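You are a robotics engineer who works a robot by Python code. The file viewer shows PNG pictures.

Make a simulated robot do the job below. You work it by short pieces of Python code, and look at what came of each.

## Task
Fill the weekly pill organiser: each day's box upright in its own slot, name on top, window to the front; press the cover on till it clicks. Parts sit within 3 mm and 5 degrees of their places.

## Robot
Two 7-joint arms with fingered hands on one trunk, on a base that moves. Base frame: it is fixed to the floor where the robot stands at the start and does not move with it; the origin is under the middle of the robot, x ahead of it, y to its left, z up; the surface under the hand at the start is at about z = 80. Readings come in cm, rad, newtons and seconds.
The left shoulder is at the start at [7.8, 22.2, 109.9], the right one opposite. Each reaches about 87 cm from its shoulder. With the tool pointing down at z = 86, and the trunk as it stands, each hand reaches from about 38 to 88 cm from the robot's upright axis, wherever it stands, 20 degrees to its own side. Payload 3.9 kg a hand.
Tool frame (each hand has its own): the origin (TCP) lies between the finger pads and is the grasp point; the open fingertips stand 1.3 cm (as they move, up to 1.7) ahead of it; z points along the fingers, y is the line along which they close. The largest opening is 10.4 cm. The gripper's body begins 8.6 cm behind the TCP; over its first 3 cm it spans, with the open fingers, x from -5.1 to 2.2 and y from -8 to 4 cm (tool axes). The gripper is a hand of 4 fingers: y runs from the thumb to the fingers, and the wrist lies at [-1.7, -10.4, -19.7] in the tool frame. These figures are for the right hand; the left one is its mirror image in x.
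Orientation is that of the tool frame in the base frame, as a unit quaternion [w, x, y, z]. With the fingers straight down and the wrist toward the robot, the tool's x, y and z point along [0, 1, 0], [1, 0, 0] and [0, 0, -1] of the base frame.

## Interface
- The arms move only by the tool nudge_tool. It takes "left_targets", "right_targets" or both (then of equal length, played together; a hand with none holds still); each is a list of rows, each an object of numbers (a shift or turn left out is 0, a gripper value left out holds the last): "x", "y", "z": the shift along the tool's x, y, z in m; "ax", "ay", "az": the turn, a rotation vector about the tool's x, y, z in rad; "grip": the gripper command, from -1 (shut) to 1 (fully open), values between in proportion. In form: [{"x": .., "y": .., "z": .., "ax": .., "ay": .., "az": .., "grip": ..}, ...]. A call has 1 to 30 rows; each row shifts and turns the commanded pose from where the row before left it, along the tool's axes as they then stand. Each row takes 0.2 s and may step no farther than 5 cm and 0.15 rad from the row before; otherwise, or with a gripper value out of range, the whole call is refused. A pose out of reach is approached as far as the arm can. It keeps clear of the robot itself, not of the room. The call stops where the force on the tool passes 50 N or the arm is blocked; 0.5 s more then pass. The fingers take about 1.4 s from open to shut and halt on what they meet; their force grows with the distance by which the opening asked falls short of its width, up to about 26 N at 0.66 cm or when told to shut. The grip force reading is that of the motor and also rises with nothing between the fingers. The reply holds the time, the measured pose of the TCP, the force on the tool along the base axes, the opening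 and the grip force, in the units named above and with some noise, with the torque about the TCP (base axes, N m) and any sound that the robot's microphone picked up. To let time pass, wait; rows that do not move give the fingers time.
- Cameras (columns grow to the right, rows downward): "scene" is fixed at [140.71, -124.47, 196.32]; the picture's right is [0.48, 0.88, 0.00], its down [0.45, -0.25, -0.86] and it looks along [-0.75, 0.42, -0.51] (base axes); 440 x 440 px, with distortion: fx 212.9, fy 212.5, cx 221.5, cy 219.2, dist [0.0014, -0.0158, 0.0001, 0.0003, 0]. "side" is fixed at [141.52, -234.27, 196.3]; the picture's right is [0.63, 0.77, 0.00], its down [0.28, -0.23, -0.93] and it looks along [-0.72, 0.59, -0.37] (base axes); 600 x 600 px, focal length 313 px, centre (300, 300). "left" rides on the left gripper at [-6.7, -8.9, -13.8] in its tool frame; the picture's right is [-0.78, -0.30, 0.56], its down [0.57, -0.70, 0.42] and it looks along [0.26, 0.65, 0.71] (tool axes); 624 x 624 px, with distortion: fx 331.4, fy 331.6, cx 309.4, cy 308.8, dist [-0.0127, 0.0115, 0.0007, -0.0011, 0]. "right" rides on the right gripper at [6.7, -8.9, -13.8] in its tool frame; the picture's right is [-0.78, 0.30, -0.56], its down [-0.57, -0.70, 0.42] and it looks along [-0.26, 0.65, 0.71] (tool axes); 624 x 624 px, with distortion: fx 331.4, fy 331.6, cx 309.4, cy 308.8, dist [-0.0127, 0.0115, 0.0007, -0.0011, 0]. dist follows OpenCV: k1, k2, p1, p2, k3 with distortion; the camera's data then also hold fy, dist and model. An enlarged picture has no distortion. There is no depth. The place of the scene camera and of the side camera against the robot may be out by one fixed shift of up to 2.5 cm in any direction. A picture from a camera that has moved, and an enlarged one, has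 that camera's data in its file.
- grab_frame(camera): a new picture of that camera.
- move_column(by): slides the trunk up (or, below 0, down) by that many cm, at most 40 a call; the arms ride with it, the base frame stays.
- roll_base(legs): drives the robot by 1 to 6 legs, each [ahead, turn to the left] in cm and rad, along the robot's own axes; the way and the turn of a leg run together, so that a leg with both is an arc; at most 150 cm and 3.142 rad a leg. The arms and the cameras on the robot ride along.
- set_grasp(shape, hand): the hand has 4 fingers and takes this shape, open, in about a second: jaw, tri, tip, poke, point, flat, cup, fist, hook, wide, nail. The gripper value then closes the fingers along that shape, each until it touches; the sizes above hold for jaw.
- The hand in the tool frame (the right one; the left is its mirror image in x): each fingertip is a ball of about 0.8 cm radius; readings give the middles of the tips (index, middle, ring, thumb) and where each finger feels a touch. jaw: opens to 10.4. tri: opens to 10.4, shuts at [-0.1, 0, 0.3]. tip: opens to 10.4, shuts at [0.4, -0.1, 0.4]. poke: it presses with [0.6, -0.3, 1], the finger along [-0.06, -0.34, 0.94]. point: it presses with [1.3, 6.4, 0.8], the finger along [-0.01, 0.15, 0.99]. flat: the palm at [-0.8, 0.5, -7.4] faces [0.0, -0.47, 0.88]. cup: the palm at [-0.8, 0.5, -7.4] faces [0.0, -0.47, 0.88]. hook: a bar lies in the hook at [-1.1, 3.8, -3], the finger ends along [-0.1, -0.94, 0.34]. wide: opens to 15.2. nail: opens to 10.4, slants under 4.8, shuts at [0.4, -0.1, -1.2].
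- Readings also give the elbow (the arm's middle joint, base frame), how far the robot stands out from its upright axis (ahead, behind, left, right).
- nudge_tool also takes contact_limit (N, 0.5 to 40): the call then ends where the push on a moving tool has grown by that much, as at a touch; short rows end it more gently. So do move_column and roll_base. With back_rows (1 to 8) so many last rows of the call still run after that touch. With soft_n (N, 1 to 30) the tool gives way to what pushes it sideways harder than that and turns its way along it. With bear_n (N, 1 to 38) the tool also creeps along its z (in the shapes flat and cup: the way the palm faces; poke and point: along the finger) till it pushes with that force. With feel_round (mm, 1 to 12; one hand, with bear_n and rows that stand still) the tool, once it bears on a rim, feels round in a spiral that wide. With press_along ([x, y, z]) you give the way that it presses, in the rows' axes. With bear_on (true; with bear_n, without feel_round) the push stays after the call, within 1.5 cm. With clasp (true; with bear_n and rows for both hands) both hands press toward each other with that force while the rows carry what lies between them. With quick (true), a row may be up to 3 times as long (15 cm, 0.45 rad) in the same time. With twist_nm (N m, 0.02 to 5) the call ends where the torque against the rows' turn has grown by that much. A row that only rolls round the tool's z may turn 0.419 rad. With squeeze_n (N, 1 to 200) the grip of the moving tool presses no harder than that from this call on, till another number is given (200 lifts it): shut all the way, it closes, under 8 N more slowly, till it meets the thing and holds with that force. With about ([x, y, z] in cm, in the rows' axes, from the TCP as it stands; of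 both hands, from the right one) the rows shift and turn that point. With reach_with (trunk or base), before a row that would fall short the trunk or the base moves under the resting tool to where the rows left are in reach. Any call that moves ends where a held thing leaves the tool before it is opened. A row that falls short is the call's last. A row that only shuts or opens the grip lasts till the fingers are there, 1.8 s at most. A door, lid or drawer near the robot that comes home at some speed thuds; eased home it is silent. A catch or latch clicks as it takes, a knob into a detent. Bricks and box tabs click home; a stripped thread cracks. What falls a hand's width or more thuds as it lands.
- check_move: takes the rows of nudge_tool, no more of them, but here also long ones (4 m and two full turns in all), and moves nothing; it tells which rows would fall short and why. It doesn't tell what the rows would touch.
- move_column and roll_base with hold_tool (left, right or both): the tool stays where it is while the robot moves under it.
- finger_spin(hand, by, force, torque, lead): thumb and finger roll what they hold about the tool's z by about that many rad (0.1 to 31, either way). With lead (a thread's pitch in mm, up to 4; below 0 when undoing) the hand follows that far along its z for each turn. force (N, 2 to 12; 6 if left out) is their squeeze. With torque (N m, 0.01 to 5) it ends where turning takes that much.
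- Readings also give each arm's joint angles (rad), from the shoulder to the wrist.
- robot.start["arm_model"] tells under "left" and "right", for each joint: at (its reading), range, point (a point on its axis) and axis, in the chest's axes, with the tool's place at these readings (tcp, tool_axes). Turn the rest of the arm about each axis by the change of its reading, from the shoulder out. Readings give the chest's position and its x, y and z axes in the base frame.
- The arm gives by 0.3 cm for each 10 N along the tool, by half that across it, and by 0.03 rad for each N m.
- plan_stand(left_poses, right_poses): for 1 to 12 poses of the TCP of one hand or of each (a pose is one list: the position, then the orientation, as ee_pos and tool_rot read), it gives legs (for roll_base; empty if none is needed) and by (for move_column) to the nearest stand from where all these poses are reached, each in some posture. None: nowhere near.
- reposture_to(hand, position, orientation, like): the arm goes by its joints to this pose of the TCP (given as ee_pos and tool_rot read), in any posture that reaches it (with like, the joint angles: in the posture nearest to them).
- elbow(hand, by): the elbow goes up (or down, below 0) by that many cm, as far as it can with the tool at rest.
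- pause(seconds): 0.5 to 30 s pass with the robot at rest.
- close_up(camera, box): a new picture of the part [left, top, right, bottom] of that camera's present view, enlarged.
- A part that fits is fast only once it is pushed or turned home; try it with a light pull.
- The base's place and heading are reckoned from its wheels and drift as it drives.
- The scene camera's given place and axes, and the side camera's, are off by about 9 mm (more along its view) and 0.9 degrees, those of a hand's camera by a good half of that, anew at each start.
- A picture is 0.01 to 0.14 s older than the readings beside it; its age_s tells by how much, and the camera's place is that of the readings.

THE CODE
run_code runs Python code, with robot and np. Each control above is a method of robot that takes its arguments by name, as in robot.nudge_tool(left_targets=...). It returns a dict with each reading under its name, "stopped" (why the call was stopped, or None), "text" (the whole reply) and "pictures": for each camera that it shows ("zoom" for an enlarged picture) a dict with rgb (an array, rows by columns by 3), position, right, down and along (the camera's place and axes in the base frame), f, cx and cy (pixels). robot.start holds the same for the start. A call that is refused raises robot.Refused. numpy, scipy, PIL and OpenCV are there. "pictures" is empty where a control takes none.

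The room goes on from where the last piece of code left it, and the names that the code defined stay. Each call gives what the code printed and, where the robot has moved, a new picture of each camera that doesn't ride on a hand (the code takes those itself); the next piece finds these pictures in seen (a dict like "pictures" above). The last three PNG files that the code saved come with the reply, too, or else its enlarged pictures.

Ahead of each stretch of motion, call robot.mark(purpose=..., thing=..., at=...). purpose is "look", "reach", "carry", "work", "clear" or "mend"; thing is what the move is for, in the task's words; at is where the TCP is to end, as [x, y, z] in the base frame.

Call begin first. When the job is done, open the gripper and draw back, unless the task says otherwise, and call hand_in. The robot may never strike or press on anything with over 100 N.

Request:
begin()

```text
The code runs in /workdir/runs/start0.
t: 0.0
left_ee_pos: [42.45, 27.46, 110.55]
left_tool_rot: [-0.001, 0.707, 0.707, 0.0]
left_wrist_force: [0.1, -0.2, -0.2]
left_ft_torque: [0.03, -0.01, 0.0]
left_finger_gap: 10.4
left_grasp_force: 0.0
left_shape: jaw
left_fingertips: [[-1.18, 5.91, 0.27], [1.16, 5.99, 0.42], [3.56, 6.03, 0.0], [-0.01, -6.0, 0.11]]
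left_joint angles: [0.41, 1.468, 0.37, 2.093, -1.646, 1.747, -2.552]
left_elbow: [14.28, 50.46, 109.65]
right_ee_pos: [60.33, -9.73, 103.36]
right_tool_rot: [0.0, 0.707, 0.707, 0.0]
right_wrist_force: [0.2, 0.8, 1.1]
right_ft_torque: [0.01, -0.01, -0.02]
right_finger_gap: 10.35
right_grasp_force: 0.0
right_shape: jaw
right_fingertips: [[1.16, 5.89, 0.37], [-1.13, 6.12, 0.41], [-3.5, 5.89, 0.0], [0.04, -6.05, 0.1]]
right_joint angles: [1.299, 0.974, -0.752, 1.649, -2.056, 1.564, -2.318]
right_elbow: [32.68, -38.82, 111.88]
trunk travel left (down, up): [-55.0, 39.0]
robot x, y, heading: [-0.02, -0.11, -0.001]
stands out: [68.1, 23.5, 57.8, 46.6]
chest position: [-0.07, 0.1, 109.76]
chest axes: [[1.0, 0.0, -0.0002], [0.0, 1.0, -0.0001], [0.0002, 0.0001, 1.0]]
at 0 s; pictures: scene, side
```

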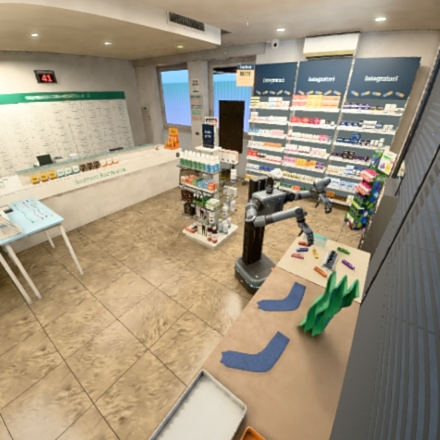

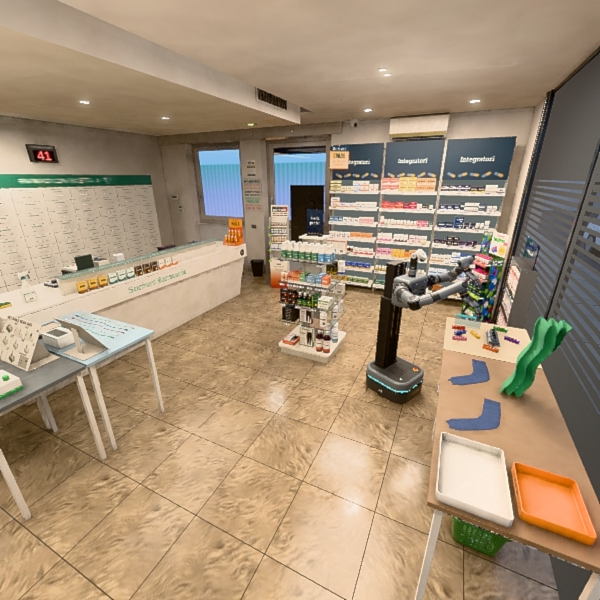

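```python
from PIL import Image
import cv2, json
def save(p,name):
    Image.fromarray(p['rgb']).save(name)
r=robot.close_up(camera='scene',box=[280,220,380,320]); save(r['pictures']['zoom'],'z1.png'); Z1=r['pictures']['zoom']
r=robot.grab_frame(camera='right'); R0=r['pictures']['right']; save(R0,'r0.png')
r=robot.grab_frame(camera='left'); L0=r['pictures']['left']; save(L0,'l0.png')
print(r['text'])
for p in (Z1,R0,L0): print({k:v for k,v in p.items() if k!='rgb'}, p['rgb'].shape)
print(robot.start.keys())
print(robot.start['arm_model'])
```

```text
taken
{'position': array([ 140.71, -124.47,  196.32]), 'right': array([0.4834, 0.8754, 0.    ]), 'down': array([ 0.4478, -0.2472, -0.8593]), 'along': array([-0.7522,  0.4153, -0.5115]), 'f': 924.6, 'cx': -254.1, 'cy': -2.9, 'age_s': 0.043} (440, 440, 3)
{'position': array([ 51.56,  -3.01, 117.13]), 'right': array([ 0.2967, -0.7759,  0.5567]), 'down': array([-0.7002, -0.5733, -0.4256]), 'along': array([ 0.6494, -0.2636, -0.7133]), 'f': 331.4, 'cx': 309.4, 'cy': 308.8, 'fy': 331.6, 'dist': array([-0.0127,  0.0115,  0.0007, -0.0011,  0.    ]), 'model': 'radial', 'age_s': 0.027} (624, 624, 3)
{'position': array([ 33.43,  20.88, 124.44]), 'right': array([-0.2947, -0.7764, -0.557 ]), 'down': array([-0.7017,  0.5716, -0.4254]), 'along': array([ 0.6487,  0.2655, -0.7132]), 'f': 331.4, 'cx': 309.4, 'cy': 308.8, 'fy': 331.6, 'dist': array([-0.0127,  0.0115,  0.0007, -0.0011,  0.    ]), 'model': 'radial', 'age_s': 0.036} (624, 624, 3)
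dict_keys(['stopped', 'text', 't', 'left_ee_pos', 'left_tool_rot', 'left_wrist_force', 'left_ft_torque', 'left_finger_gap', 'left_grasp_force', 'left_shape', 'left_fingertips', 'left_joint angles', 'left_elbow', 'right_ee_pos', 'right_tool_rot', 'right_wrist_force', 'right_ft_torque', 'right_finger_gap', 'right_grasp_force', 'right_shape', 'right_fingertips', 'right_joint angles', 'right_elbow', 'trunk travel left (down, up)', 'robot x, y, heading', 'stands out', 'chest position', 'chest axes', 'pictures', 'arm_model'])
{'left': {'at': [0.40945, 1.46765, 0.37071, 2.09335, -1.6455, 1.74725, -2.55185], 'range': [[-1.15192, 2.96706], [-0.40143, 2.56563], [-2.56563, 2.56563], [0.03491, 2.51327], [-2.86234, 2.86234], [-2.00713, 2.00713], [-3.00197, 3.00197]], 'point': [[6.98, 15.35, 0.01], [7.8, 22.25, 0.17], [9.15, 30.79, -0.45], [14.47, 50.54, 0.15], [21.92, 47.02, 7.88], [31.88, 29.22, 20.49], [35.19, 29.22, 16.09]], 'axis': [[0.0001, -0.9553, -0.2956], [0.9173, -0.1177, 0.3805], [-0.1562, -0.9851, 0.0718], [0.6738, -0.1594, -0.7215], [-0.5479, 0.5474, -0.6326], [0.4441, 0.8312, 0.3345], [-0.6018, 0.0001, 0.7987]], 'slides': [False, False, False, False, False, False, False], 'tcp': [42.33, 27.53, 0.83], 'tool_axes': [[0.0, 1.0, -0.0002], [1.0, 0.0, -0.0001], [-0.0001, -0.0002, -1.0]]}, 'right': {'at': [1.29887, 0.97407, -0.75294, 1.64846, -2.0567, 1.56416, -2.3185], 'range': [[-1.15192, 2.96706], [-0.40143, 2.56563], [-2.56563, 2.56563], [0.03491, 2.51327], [-2.86234, 2.86234], [-2.00713, 2.00713], [-3.00197, 3.00197]], 'point': [[6.98, -15.36, 0.01], [8.96, -21.87, 1.44], [15.49, -27.58, 1.3], [32.53, -38.87, 2.19], [40.87, -32.66, 6.64], [49.93, -11.48, 13.3], [53.24, -11.48, 8.9]], 'axis': [[-0.0001, -0.9554, 0.2955], [-0.2684, -0.2846, -0.9203], [0.7526, -0.6583, -0.0159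], [-0.2552, -0.3139, 0.9145], [0.5467, 0.7333, 0.4042], [-0.586, 0.6799, -0.4408], [0.6017, 0.0008, -0.7987]], 'slides': [False, False, False, False, False, False, False], 'tcp': [60.37, -9.79, -6.36], 'tool_axes': [[-0.0006, 1.0, 0.0005], [1.0, 0.0006, -0.0002], [-0.0002, 0.0005, -1.0]]}}
at 0 s; pictures: z1.png, r0.png, l0.png
```

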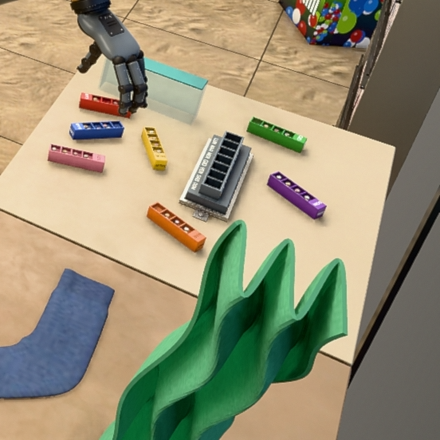

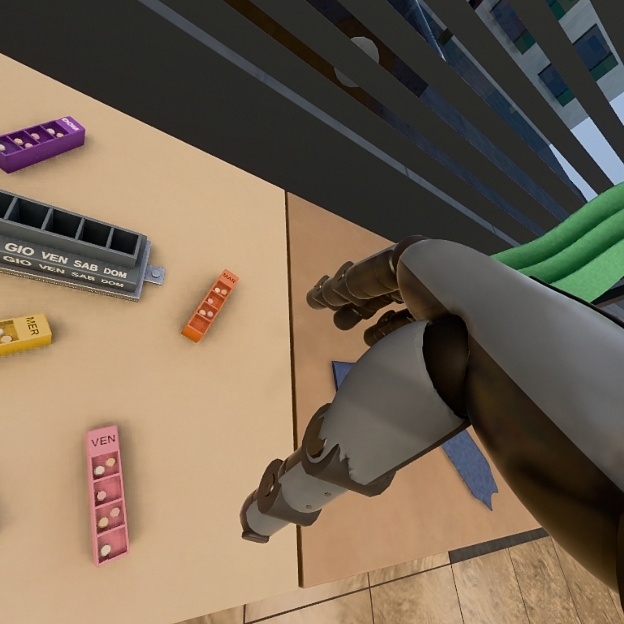

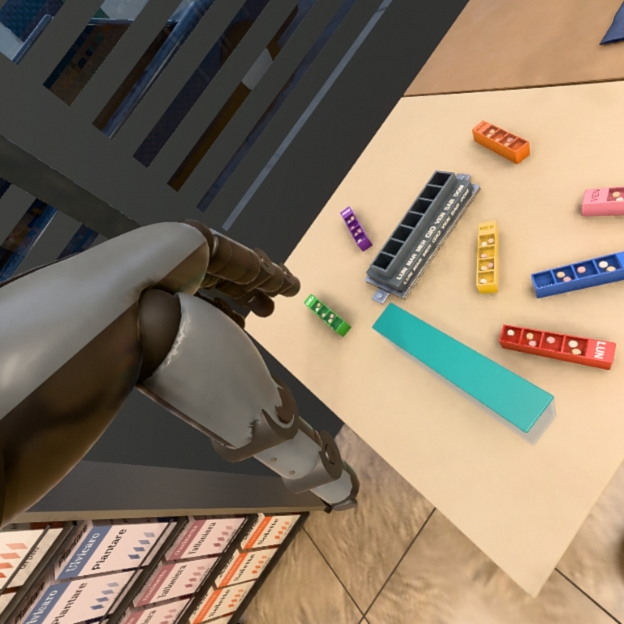

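```python
def zoom(cam,box,name):
    r=robot.close_up(camera=cam,box=box); p=r['pictures']['zoom']; save(p,name); return p
ZLb=zoom('left',[355,160,505,310],'a.png')
ZRb=zoom('right',[0,150,180,330],'b.png')
ZSb=zoom('scene',[295,228,365,298],'c.png')
```

```text
at 0 s; pictures: a.png, b.png, c.png
```

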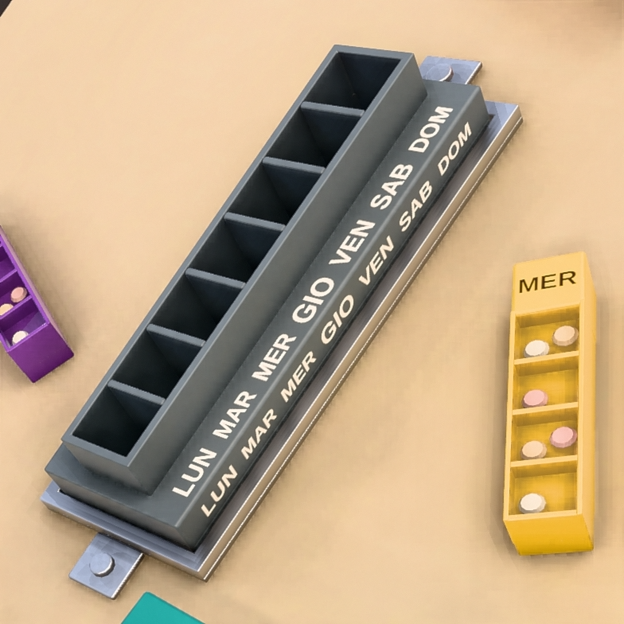

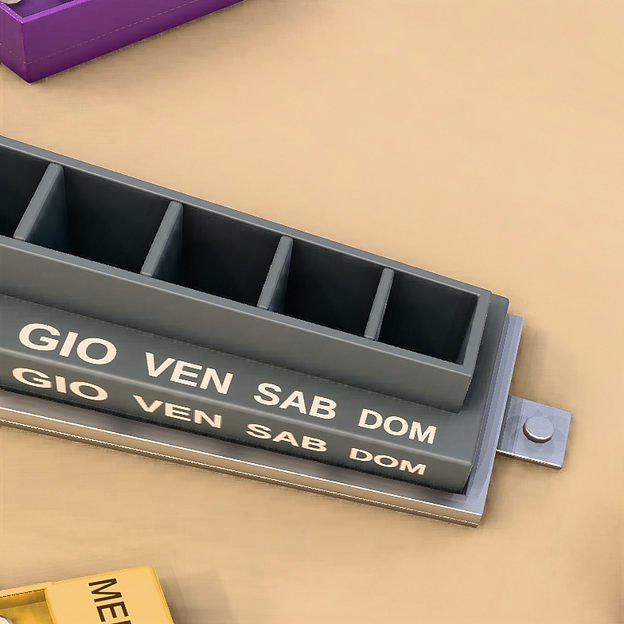

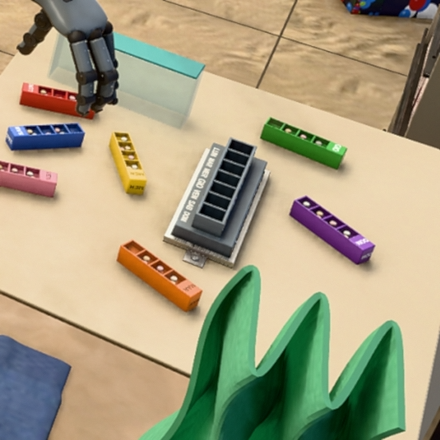

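```python
ZLc=zoom('left',[360,270,570,480],'a.png')
ZLd=zoom('left',[470,180,624,380],'b.png')
ZLe=zoom('left',[290,190,440,340],'c.png')
```

```text
at 0 s; pictures: a.png, b.png, c.png
```

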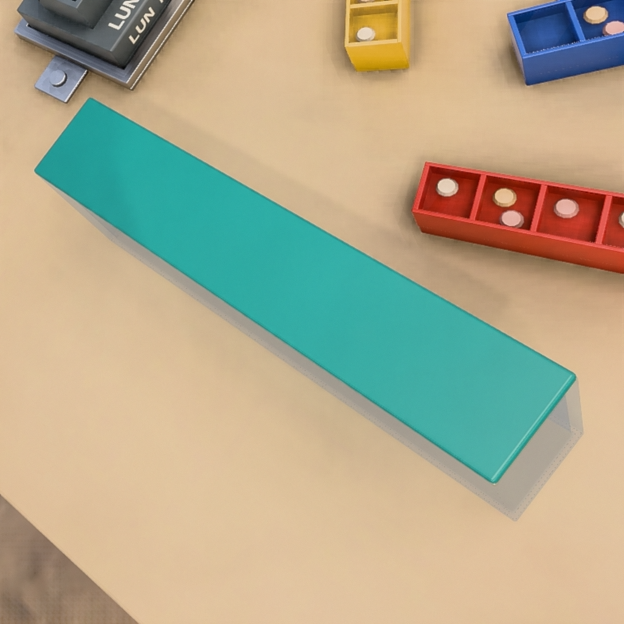

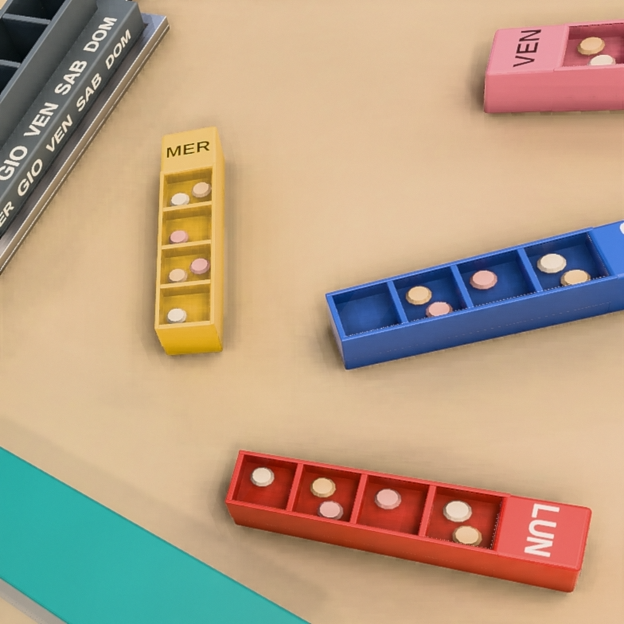

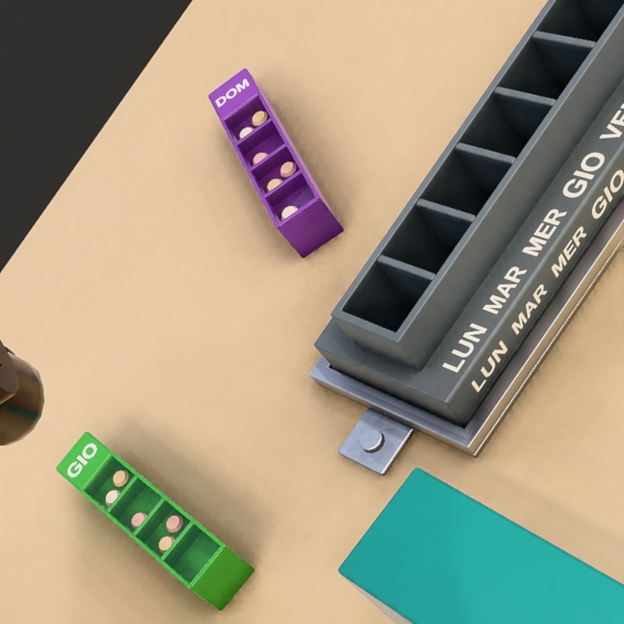

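```python
ZRc=zoom('right',[30,415,190,575],'a.png')
ZRd=zoom('right',[155,250,265,360],'b.png')
ZRe=zoom('right',[0,90,110,200],'c.png')
```

```text
at 0 s; pictures: a.png, b.png, c.png
```

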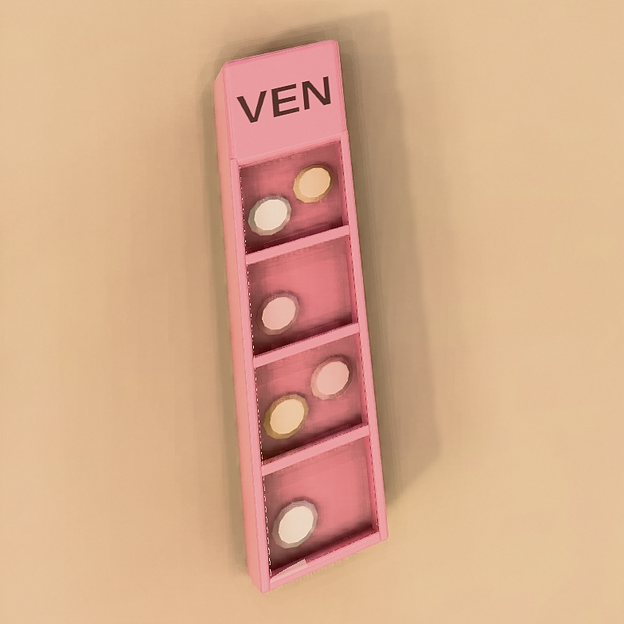

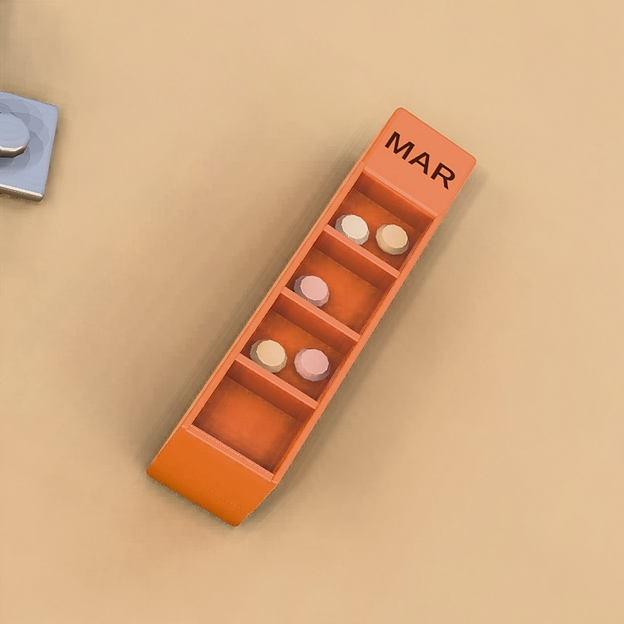

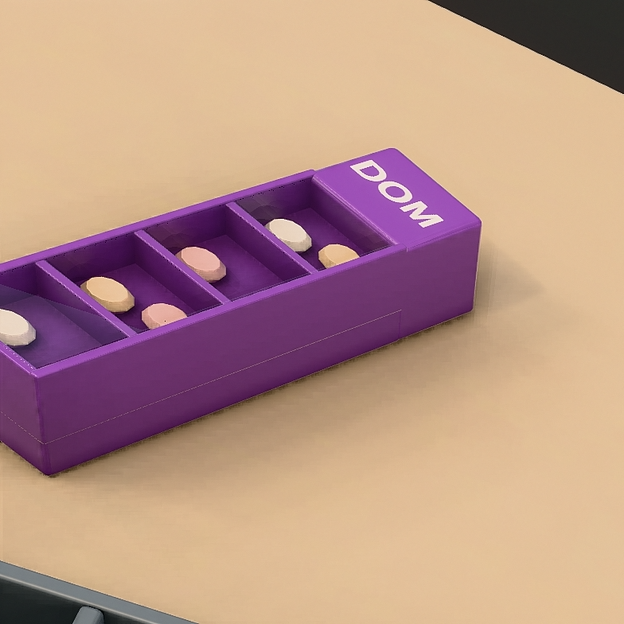

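```python
ZDa=zoom('side',[440,285,540,385],'a.png')
ZSc=zoom('scene',[285,225,335,275],'b.png')
ZLf=zoom('left',[450,95,560,205],'c.png')
```

```text
at 0 s; pictures: a.png, b.png, c.png
```

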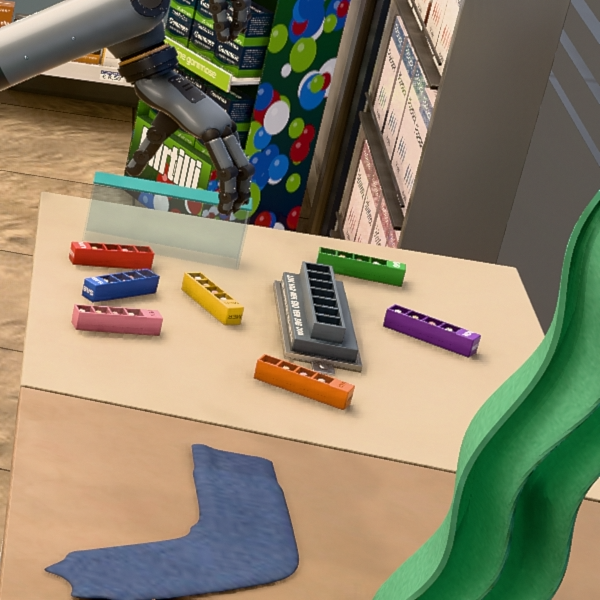

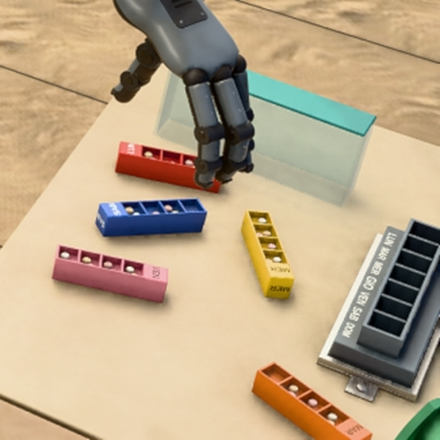

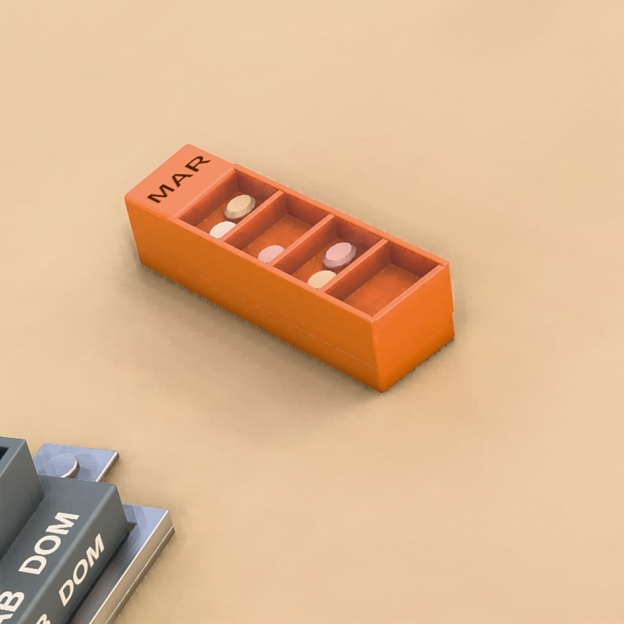

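```python
from scipy.spatial.transform import Rotation as Rot
from scipy.optimize import least_squares
np.set_printoptions(precision=3,suppress=True,linewidth=150)
def camR(p):
    M=np.array([p['right'],p['down'],p['along']],float).T
    U,S,Vt=np.linalg.svd(M); return U@Vt
def Kd(p):
    K=np.array([[p['f'],0,p['cx']],[0,p.get('fy',p['f']),p['cy']],[0,0,1.]])
    return K,np.array(p.get('dist',[0,0,0,0,0]),float)
def ray(p,uv):
    K,d=Kd(p)
    n=cv2.undistortPoints(np.array([[uv]],float),K,d)[0,0]
    v=camR(p)@np.array([n[0],n[1],1.]); return np.array(p['position'],float),v/np.linalg.norm(v)
def proj(p,X):
    K,d=Kd(p); X=np.atleast_2d(np.array(X,float))
    Xc=(X-p['position'])@camR(p)
    return cv2.projectPoints(Xc,np.zeros(3),np.zeros(3),K,d)[0][:,0]
def onz(p,uv,z):
    o,v=ray(p,uv); return o+v*(z-o[2])/v[2]
def tri(*obs):
    A=np.zeros((3,3));b=np.zeros(3);rs=[]
    for p,uv in obs:
        o,v=ray(p,uv);M=np.eye(3)-np.outer(v,v);A+=M;b+=M@o;rs.append((o,M))
    X=np.linalg.solve(A,b); return X,[round(float(np.linalg.norm(M@(X-o))),2) for o,M in rs]
for n,a,b in [('DOMback',(334,44),(490,291)),('DOMfront',(413,52),(471,376)),('plate',(520,104),(484,514)),('screw',(440,71),(538,428)),('step',(479,85),(473,462))]:
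    print(n,tri((ZLb,a),(ZRb,b)))
for n,a,b in [('nameM',(124,199),(400,106)),('nameR',(189,143),(478,160)),('botM',(373,320),(184,426)),('botR',(449,263),(276,484)),('lowM',(383,392),(147,472)),('lowR',(455,337),(238,527))]:
    print(n,tri((ZLf,a),(ZRd,b)))
print(tri((ZLd,(497,29)),(ZRc,(223,62))))
print(tri((ZLe,(208,97)),(ZRe,(395,147))), tri((ZLe,(246,67)),(ZRe,(481,221))))
print(tri((L0,(404,96)),(R0,(286,190))))
```

```text
DOMback (array([75.667,  6.593, 85.448]), [0.81, 0.81])
DOMfront (array([72.62 ,  5.168, 85.57 ]), [0.82, 0.82])
plate (array([70.967,  2.862, 81.851]), [0.78, 0.78])
screw (array([74.951,  3.518, 81.602]), [0.85, 0.85])
step (array([71.399,  3.857, 83.479]), [0.79, 0.79])
nameM (array([80.527, -2.536, 83.086]), [0.86, 0.86])
nameR (array([80.467, -4.625, 83.252]), [0.89, 0.89])
botM (array([70.388, -2.787, 83.676]), [0.84, 0.84])
botR (array([70.374, -4.808, 83.727]), [0.84, 0.84])
lowM (array([70.346, -2.749, 81.304]), [0.82, 0.82])
lowR (array([70.401, -4.804, 81.311]), [0.85, 0.85])
(array([56.933, -1.403, 86.606]), [0.8, 0.8])
(array([85.744, 22.485, 82.884]), [0.67, 0.67]) (array([85.398, 20.298, 83.068]), [0.72, 0.72])
(array([106.864,  -3.017,  80.328]), [0.77, 0.77])
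at 0 s; pictures: none, as the robot has not moved
```

```python
import time
ZLg=zoom('left',[390,160,494,264],'a.png')
ZLh=zoom('left',[355,215,459,319],'b.png')
ZSd=zoom('scene',[310,240,346,276],'c.png')
for p in (ZLg,ZLh,ZSd): print({k:v for k,v in p.items() if k!='rgb'})
r=robot.grab_frame(camera='left'); print(r.keys())
```

```text
{'position': array([ 33.43,  20.88, 124.44]), 'right': array([-0.295, -0.776, -0.557]), 'down': array([-0.702,  0.572, -0.425]), 'along': array([ 0.649,  0.266, -0.713]), 'f': 1968.4, 'cx': -479.7, 'cy': 889.5, 'age_s': 0.036}
{'position': array([ 33.43,  20.88, 124.44]), 'right': array([-0.295, -0.776, -0.557]), 'down': array([-0.702,  0.572, -0.425]), 'along': array([ 0.649,  0.266, -0.713]), 'f': 1974.5, 'cx': -271.9, 'cy': 562.4, 'age_s': 0.036}
{'position': array([ 140.71, -124.47,  196.32]), 'right': array([0.483, 0.875, 0.   ]), 'down': array([ 0.448, -0.247, -0.859]), 'along': array([-0.752,  0.415, -0.511]), 'f': 2591.5, 'cx': -1077.5, 'cy': -254.0, 'age_s': 0.043}
dict_keys(['stopped', 'text', 'taken', 'pictures'])
at 0 s; pictures: a.png, b.png, c.png
```

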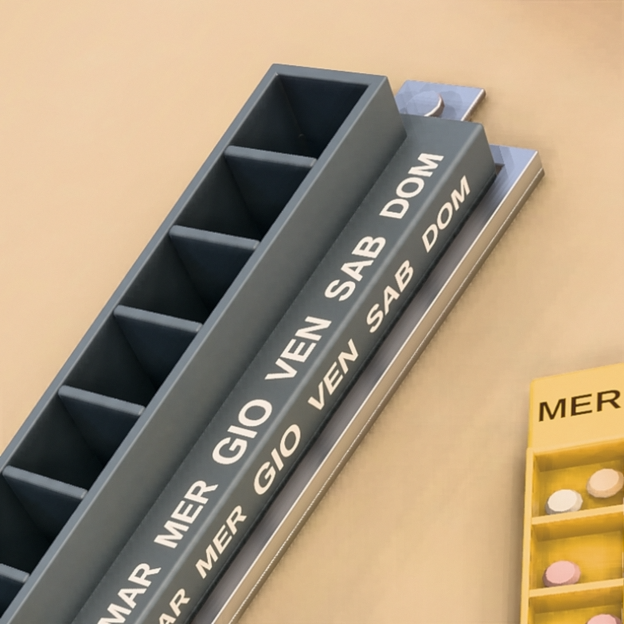

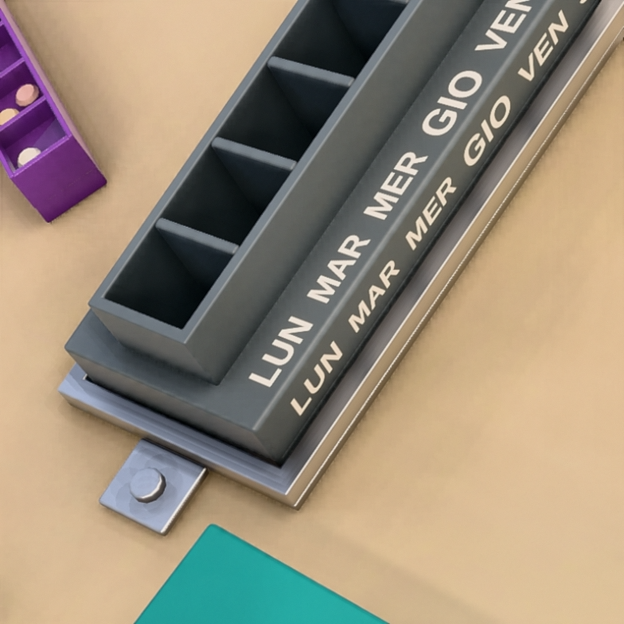

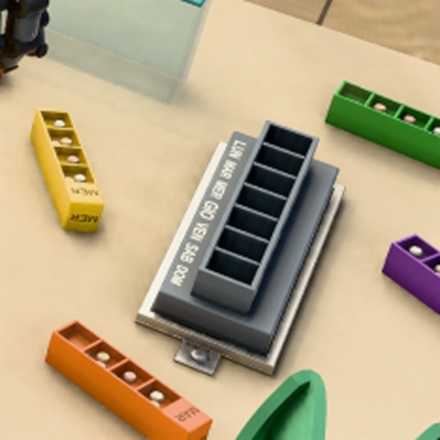

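```python
ZDb=zoom('side',[445,305,495,355],'a.png')
ZDc=zoom('side',[475,315,525,365],'b.png')
ZSe=zoom('scene',[297,224,333,260],'c.png')
```

```text
at 0 s; pictures: a.png, b.png, c.png
```

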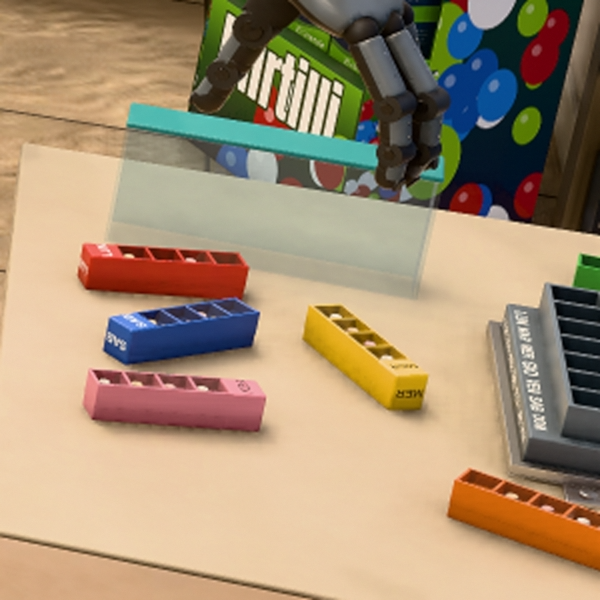

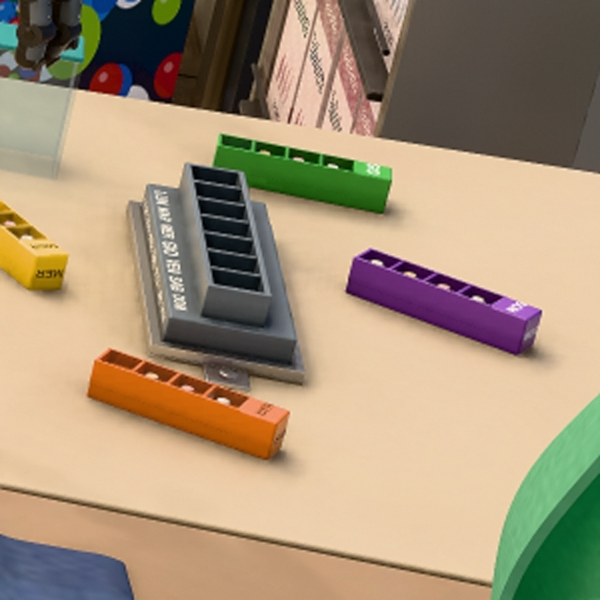

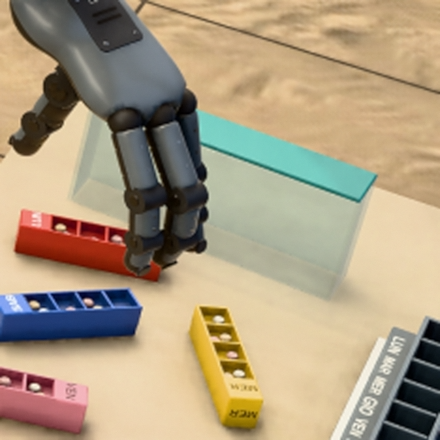

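```python
lib = r'''
import numpy as np, cv2
from scipy.spatial.transform import Rotation as Rot
from scipy.optimize import least_squares
def Rz(a): return np.array([[np.cos(a),-np.sin(a),0],[np.sin(a),np.cos(a),0],[0,0,1.]])
def rv(v): return Rot.from_rotvec(v).as_matrix()
def q2R(q): return Rot.from_quat([q[1],q[2],q[3],q[0]]).as_matrix()
def R2q(R):
    q=Rot.from_matrix(R).as_quat(); return [float(q[3]),float(q[0]),float(q[1]),float(q[2])]
'''
exec(lib)
# parameters: name -> (value, prior mean, prior sigma)
P={}; PRI={}
def par(n,v,s,m=None):
    P[n]=np.array(v,float).reshape(-1); PRI[n]=(np.array(v if m is None else m,float).reshape(-1),np.broadcast_to(np.array(s,float),P[n].shape).copy())
for c in ('left','right'): par('cam_'+c,np.zeros(6),[.4,.4,.4,.007,.007,.007])
for c in ('scene','side'): par('cam_'+c,np.zeros(6),[.7,.7,1.2,.012,.012,.012])
par('shift',np.zeros(3),1.3)
par('zt',[80.3],1.0)
par('box',[10.1,2.1,2.4],1.0)
for n,v in dict(LUN=(51,15,np.pi),SAB=(52,7,-2.5),VEN=(52,-2,0.2),MER=(63,10,-0.8),MAR=(75,-3.5,0),DOM=(82,18,0.2),GIO=(78,30,0.3)).items(): par(n,v,[20,20,3])
par('org',[71,13,0.35],[20,20,3])   # yaw: direction of the back (x) ; y runs to the LUN end
par('blk',[3.3,17.,4.8],2.0)  # depth,length,top over table
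par('stp',[-3.5,3.5,18.5,2.5],2.0) # front x, back x, length, top
par('plt',[-4.3,4.3,20,0.8],2.0)
par('cov',[57,23,0.0+np.pi/2],[20,20,3])
par('cvd',[3.8,17.5,9.],2.0)
def campose(p,Q):
    R=camR(p); d=Q['cam_'+p['cam']]
    o=np.array(p['position'],float)+R@d[:3]; R=R@rv(d[3:])
    if p['cam'] in('scene','side'): o=o+Q['shift']
    k=p.get('key')
    if k is not None and k in Q:
        e=Q[k]; c=p['tcp']; Re=rv(e[3:]); o=c+Re@(o-c)+e[:3]; R=Re@R
    return o,R
def projQ(p,X,Q=None):
    Q=P if Q is None else Q
    o,R=campose(p,Q); Xc=(np.atleast_2d(X)-o)@R
    x=Xc[:,0]/Xc[:,2];y=Xc[:,1]/Xc[:,2]
    if 'dist' in p and p['dist'] is not None:
        k1,k2,p1,p2,k3=p['dist']; r2=x*x+y*y; g=1+k1*r2+k2*r2*r2+k3*r2**3
        x,y=x*g+2*p1*x*y+p2*(r2+2*x*x), y*g+p1*(r2+2*y*y)+2*p2*x*y
    return np.c_[p['f']*x+p['cx'],p.get('fy',p['f'])*y+p['cy']]
def objpose(n,Q):
    v=Q[n]; return np.array([v[0],v[1],Q['zt'][0]]),Rz(v[2])
DAYS=['LUN','MAR','MER','GIO','VEN','SAB','DOM']
def pt(n,c,Q):
    if n in DAYS:
        L,W,H=Q['box']; o,R=objpose(n,Q)
        return o+R@np.array([L/2*(1 if c[0]=='n' else -1),W/2*(1 if c[1]=='M' else -1),H*(c[2]=='t')])
    if n=='cov':
        W,L,H=Q['cvd']; o,R=objpose('cov',Q)
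        return o+R@np.array([W/2*(1 if c[0]=='b' else -1),L/2*(1 if c[1]=='L' else -1),H*(c[2]=='t')])
    o,R=objpose('org',Q); sy=1 if c[1]=='L' else -1
    if n=='blk':
        D,L,H=Q['blk']; return o+R@np.array([D/2*(1 if c[0]=='b' else -1),sy*L/2,H if c[2]=='t' else Q['stp'][3]])
    if n in('stp','plt'):
        f,b,L,H=Q[n]; return o+R@np.array([b if c[0]=='b' else f,sy*L/2,H if c[2]=='t' else (0 if n=='plt' else Q['plt'][3])])
    if n=='free': return Q[c]
for p in (L0,ZLb,ZLc,ZLd,ZLe,ZLf,ZLg,ZLh): p['cam']='left'
for p in (R0,ZRb,ZRc,ZRd,ZRe): p['cam']='right'
for p in (Z1,ZSb,ZSc,ZSd,ZSe): p['cam']='scene'
for p in (ZDa,ZDb,ZDc): p['cam']='side'
OBS=[]
def ob(p,n,s=1.5,**k):
    for c,uv in k.items(): OBS.append((p,n,c,np.array(uv,float),s))
ob(ZLf,'MAR',nMt=(124,199),nRt=(189,143),bMt=(373,320),bRt=(449,263),bMl=(383,392),bRl=(455,337),nMl=(141,264))
ob(ZRd,'MAR',nMt=(400,106),nRt=(478,160),bMt=(184,426),bRt=(276,484),bMl=(147,472),bRl=(238,527))
ob(ZRc,'VEN',nMt=(223,62),nRt=(337,39),bMt=(262,592),bRt=(388,538))
ob(ZLd,'VEN',nMt=(488,70),nRt=(497,29),nMl=(486,112))
ob(ZLd,'MER',nMt=(163,133),nRt=(216,126),bMt=(155,329),bRt=(215,321),bMl=(166,355),bRl=(222,349))
ob(ZLd,'LUN',nMt=(591,508),nRt=(580,568),bMt=(240,450),bRt=(227,502),bRl=(236,523),nRl=(574,592))
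ob(ZLd,'SAB',bMt=(326,293),bRt=(340,338),bRl=(346,369))
ob(ZLe,'DOM',nMt=(208,97),nRt=(246,67),bMt=(277,227),bRt=(320,196),bMl=(303,258),bRl=(344,230))
ob(ZLe,'GIO',nMt=(56,468),nRt=(87,431),bMt=(190,585),bRt=(222,543),bMl=(222,611),bRl=(255,569))
ob(ZRe,'DOM',nMt=(395,147),nRt=(481,221),bRt=(37,375),bRl=(50,475),nRl=(473,310))
ob(ZDb,'LUN',nMt=(82,257),nRt=(84,243),bMt=(245,267),bRt=(249,253),nMl=(82,287))
ob(ZDb,'VEN',bRt=(87,382),bMt=(89,369),nRt=(263,398),nMt=(266,381),bRl=(84,416),nRl=(260,430))
ob(ZDb,'SAB',nMt=(127,332),nRt=(105,319),bMt=(260,311),bRt=(240,297),nMl=(126,364),bMl=(254,343))
ob(ZDb,'MER',bRt=(307,307),bMt=(340,304),nRl=(390,409),nMl=(421,407),nMt=(428,374))
ob(ZDc,'MAR',bRt=(94,364),bMt=(109,348),nRt=(277,426),nMt=(291,409),bRl=(88,396),nRl=(270,459))
ob(ZDc,'DOM',bRt=(352,260),bMt=(371,248),nRt=(527,321),nMt=(543,308),bRl=(346,290),nRl=(520,353))
ob(ZDc,'GIO',bMt=(220,133),nMt=(392,167),nRt=(390,181),nRl=(384,212))
ob(ZSc,'SAB',nMt=(107,223),nRt=(100,202),bMt=(207,217),bRt=(200,197))
ob(ZSc,'VEN',bMt=(61,245),bRt=(53,262),nMt=(169,266),nRt=(165,284))
ob(ZSd,'MAR',bMt=(77,320),bRt=(52,336))
ob(ZSd,'MER',bRt=(36,110),bMt=(67,109),nRl=(65,230),nMl=(96,229))
ob(ZSd,'GIO',bMt=(345,80),bRt=(332,95))
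ob(ZLg,'blk',bRt=(273,64),fRt=(387,76),fRl=(407,135))
ob(ZLh,'blk',bLt=(89,305),fLt=(185,341),fLl=(218,384))
ob(ZLg,'stp',fRt=(483,124)); ob(ZLg,'plt',fRt=(538,151))
ob(ZLh,'stp',bLt=(65,348),fLt=(256,431)); ob(ZLh,'plt',bLt=(58,389),fLt=(291,497))
ob(ZRb,'blk',bRt=(490,291),fRt=(471,376),fRl=(461,411)); ob(ZRb,'stp',fRt=(473,462),bRt=(509,297)); ob(ZRb,'plt',fRt=(484,514),bRt=(523,317))
ob(ZSd,'blk',fLt=(267,120),bLt=(319,138),fRt=(199,267),bRt=(254,288))
ob(ZSd,'stp',fLt=(234,131),bLt=(339,167),fRt=(156,292),bRt=(271,335))
ob(ZDc,'blk',fLt=(186,163),bLt=(245,170),fRt=(207,287),bRt=(272,295))
ob(ZDc,'stp',fRt=(165,318),bRt=(297,335),fLt=(147,184))
# cover: own x = +Y of base (b side is the far, +Y side); L end is toward -X
ob(ZLc,'cov',fRt=(91,97),bRt=(34,171),fLt=(577,376),bLt=(495,484),bLl=(517,520),fLl=(583,433))
ob(ZSe,'cov',bRt=(377,174),fRt=(363,198),fRl=(331,298),fLl=(72,201))
ob(ZDb,'cov',bLt=(131,103),fLt=(127,124),fRl=(416,297))
EXTRA=[]
def solve(free=None,verbose=True,loss='soft_l1'):
    names=[n for n in P if free is None or n in free]
    x0=np.concatenate([P[n] for n in names])
    def un(x):
        Q=dict(P);i=0
        for n in names: k=len(P[n]);Q[n]=x[i:i+k];i+=k
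        return Q
    def f(x):
        Q=un(x); r=[(Q[n]-PRI[n][0])/PRI[n][1] for n in names]
        r+=[(projQ(p,pt(n,c,Q),Q)[0]-uv)/s for p,n,c,uv,s in OBS]
        r+=[g(Q) for g in EXTRA]
        return np.concatenate(r)
    s=least_squares(f,x0,loss=loss,x_scale='jac',f_scale=2.0)
    Q=un(s.x); C=np.linalg.pinv(s.jac.T@s.jac); sd=un(np.sqrt(np.diag(C)))
    for n in names:
        P[n]=Q[n].copy()
        if verbose: print(n,np.round(P[n],3),'+-',np.round(sd[n],3))
    return s
s=solve()
for p,n,c,uv,sg in OBS:
    e=projQ(p,pt(n,c,P))[0]-uv
    if np.linalg.norm(e)>4: print(p['cam'],n,c,e)
print(s.cost,len(OBS))
```

```text
cam_left [ 0.318  0.366 -0.305  0.002  0.006  0.007] +- [0.338 0.331 0.305 0.003 0.003 0.003]
cam_right [ 0.128 -0.458  0.166  0.004  0.012 -0.002] +- [0.304 0.331 0.297 0.003 0.003 0.003]
cam_scene [-0.102  0.036 -2.985  0.002 -0.007  0.001] +- [0.557 0.573 1.181 0.003 0.004 0.003]
cam_side [ 0.257  0.139  1.82   0.006 -0.001  0.006] +- [0.616 0.563 1.354 0.002 0.004 0.002]
shift [ 1.085  0.319 -0.054] +- [1.052 1.033 0.745]
zt [80.204] +- [0.382]
box [9.935 2.125 2.435] +- [0.065 0.018 0.025]
LUN [45.559 11.673  3.852] +- [0.322 0.319 0.006]
SAB [50.537  3.845 -2.005] +- [0.325 0.316 0.01 ]
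VEN [54.66  -6.019  0.714] +- [0.328 0.32  0.005]
MER [59.743  9.41  -0.634] +- [0.335 0.323 0.006]
MAR [76.076 -4.341  0.029] +- [0.381 0.337 0.004]
DOM [81.065 21.389 -0.079] +- [0.397 0.372 0.005]
GIO [68.415 33.843  0.328] +- [0.368 0.393 0.007]
org [70.703 13.837  0.438] +- [0.36  0.339 0.004]
blk [ 3.296 18.562  4.747] +- [0.038 0.123 0.046]
stp [-3.382  3.32  19.955  2.551] +- [0.038 0.044 0.133 0.04 ]
plt [-4.116  4.093 21.382  0.786] +- [0.052 0.07  0.144 0.064]
cov [47.813 21.52   1.951] +- [0.328 0.338 0.005]
cvd [ 3.919 19.164  8.856] +- [0.051 0.132 0.083]
left GIO bRt [3.909 1.325]
side LUN nMt [ 8.686 -0.759]
side LUN bRt [-10.744  -0.008]
side VEN bRt [9.63  2.709]
side VEN nMt [-11.545  -0.229]
side VEN bRl [6.031 2.884]
side MAR bRt [ 0.373 -4.173]
side DOM bRt [ 2.387 -3.212]
scene SAB nMt [ 0.903 -5.504]
scene SAB bMt [ 0.911 -4.06 ]
side stp fRt [ 4.866 -1.659]
side stp bRt [-0.321  4.021]
180.29260767105418 153
at 0 s; pictures: none, as the robot has not moved
```

```python
OBS=[o for o in OBS if np.linalg.norm(projQ(o[0],pt(o[1],o[2],P))[0]-o[3])<5]
s=solve()
def edges_of(n):
    if n in DAYS: A,B,C='nb','MR','tl'
    else: A,B,C='fb','LR','tl'
    E=[]
    for b in B:
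        for c in C: E.append((A[0]+b+c,A[1]+b+c))
    for a in A:
        for c in C: E.append((a+B[0]+c,a+B[1]+c))
        for b in B: E.append((a+b+'t',a+b+'l'))
    return E
def overlay(p,name=None,objs=None,segs=(),scale=1):
    im=p['rgb'].copy()
    if scale!=1: im=cv2.resize(im,None,fx=scale,fy=scale,interpolation=cv2.INTER_CUBIC)
    S=[(pt(n,a,P),pt(n,b,P)) for n in (objs if objs is not None else DAYS+['blk','stp','cov']) for a,b in edges_of(n)]+list(segs)
    o,R=campose(p,P)
    for a,b in S:
        if min((a-o)@R[:,2],(b-o)@R[:,2])<2: continue
        uv=(projQ(p,np.linspace(a,b,6))+0.5)*scale-0.5
        if np.abs(uv).max()>8000: continue
        cv2.polylines(im,[np.round(uv*16).astype(np.int32)],False,(0,255,255),1,cv2.LINE_AA,4)
    if name: Image.fromarray(im).save(name)
    return im
overlay(L0,'a.png',scale=1.6); overlay(R0,'b.png',scale=1.6); overlay(ZDa,'c.png',scale=1.6)
AM=robot.start['arm_model']
def fk(h,q,full=False):
    m=AM[h]; R=np.eye(3); t=np.zeros(3); pts=[];axs=[]
    for i in range(7):
        a=np.array(m['axis'][i]);a=a/np.linalg.norm(a); p=np.array(m['point'][i])
        pts.append(R@p+t);axs.append(R@a)
        Ri=rv(a*(q[i]-m['at'][i])); t=R@(p-Ri@p)+t; R=R@Ri
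    T=R@np.array(m['tcp'])+t; RT=R@np.array(m['tool_axes']).T
    return (T,RT,np.array(pts),np.array(axs)) if full else (T,RT)
CH=np.array([0,0,109.76])
def ik(h,pos,R,q0,ch=None,it=60,wn=0.0):
    ch=CH if ch is None else ch
    rg=np.array(AM[h]['range']); q=np.array(q0,float); mid=rg.mean(1); hw=(rg[:,1]-rg[:,0])/2
    for k in range(it):
        T,RT,pts,axs=fk(h,q,True)
        e=np.r_[(pos-ch-T)/30,Rot.from_matrix(R@RT.T).as_rotvec()]
        J=np.vstack([np.cross(axs,T-pts).T/30,axs.T])
        Ji=J.T@np.linalg.inv(J@J.T+1e-3*np.eye(6))
        u=(q-mid)/hw; g=-wn*u**7/hw
        dq=Ji@e+(np.eye(7)-np.linalg.pinv(J)@J)@g
        dq*=min(1,0.3/max(1e-9,np.abs(dq).max()))
        q=np.clip(q+dq,rg[:,0]+.02,rg[:,1]-.02)
        if np.linalg.norm(e)<1e-4 and (wn==0 or np.abs(dq).max()<2e-3): break
    T,RT,pts,axs=fk(h,q,True)
    err=np.linalg.norm(pos-ch-T)+30*np.linalg.norm(Rot.from_matrix(R@RT.T).as_rotvec())
    return q,err,pts+ch
for h in('left','right'): print(fk(h,robot.start[h+'_joint angles']))
```

```text
cam_left [ 0.298  0.377 -0.321  0.002  0.006  0.007] +- [0.335 0.332 0.308 0.003 0.002 0.003]
cam_right [ 0.125 -0.448  0.215  0.005  0.009 -0.002] +- [0.304 0.329 0.301 0.003 0.003 0.003]
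cam_scene [-0.105  0.089 -2.827  0.    -0.007 -0.   ] +- [0.557 0.577 1.172 0.003 0.004 0.003]
cam_side [ 0.228  0.025  1.863  0.005 -0.001  0.006] +- [0.613 0.564 1.353 0.002 0.004 0.002]
shift [0.9   0.316 0.12 ] +- [1.03  1.032 0.745]
zt [80.235] +- [0.383]
box [9.908 2.124 2.439] +- [0.064 0.018 0.025]
LUN [45.527 11.728  3.855] +- [0.324 0.318 0.006]
SAB [50.469  3.939 -2.014] +- [0.326 0.315 0.01 ]
VEN [54.663 -5.955  0.718] +- [0.329 0.318 0.005]
MER [59.7    9.476 -0.634] +- [0.336 0.322 0.006]
MAR [76.02  -4.251  0.031] +- [0.381 0.335 0.004]
DOM [81.008 21.459 -0.079] +- [0.397 0.37  0.005]
GIO [68.374 33.898  0.328] +- [0.369 0.391 0.007]
org [70.654 13.902  0.439] +- [0.361 0.337 0.004]
blk [ 3.293 18.548  4.75 ] +- [0.038 0.122 0.046]
stp [-3.366  3.316 19.938  2.559] +- [0.038 0.044 0.133 0.041]
plt [-4.107  4.097 21.363  0.785] +- [0.052 0.07  0.144 0.064]
cov [47.781 21.565  1.952] +- [0.33  0.336 0.005]
cvd [ 3.916 19.15   8.867] +- [0.051 0.132 0.083]
(array([42.349, 27.54 ,  0.834]), array([[-0.,  1.,  0.],
       [ 1.,  0.,  0.],
       [ 0.,  0., -1.]]))
(array([60.351, -9.752, -6.313]), array([[-0.001,  1.   ,  0.   ],
       [ 1.   ,  0.001,  0.002],
       [ 0.002,  0.   , -1.   ]]))
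at 0 s; pictures: a.png, b.png, c.png
```

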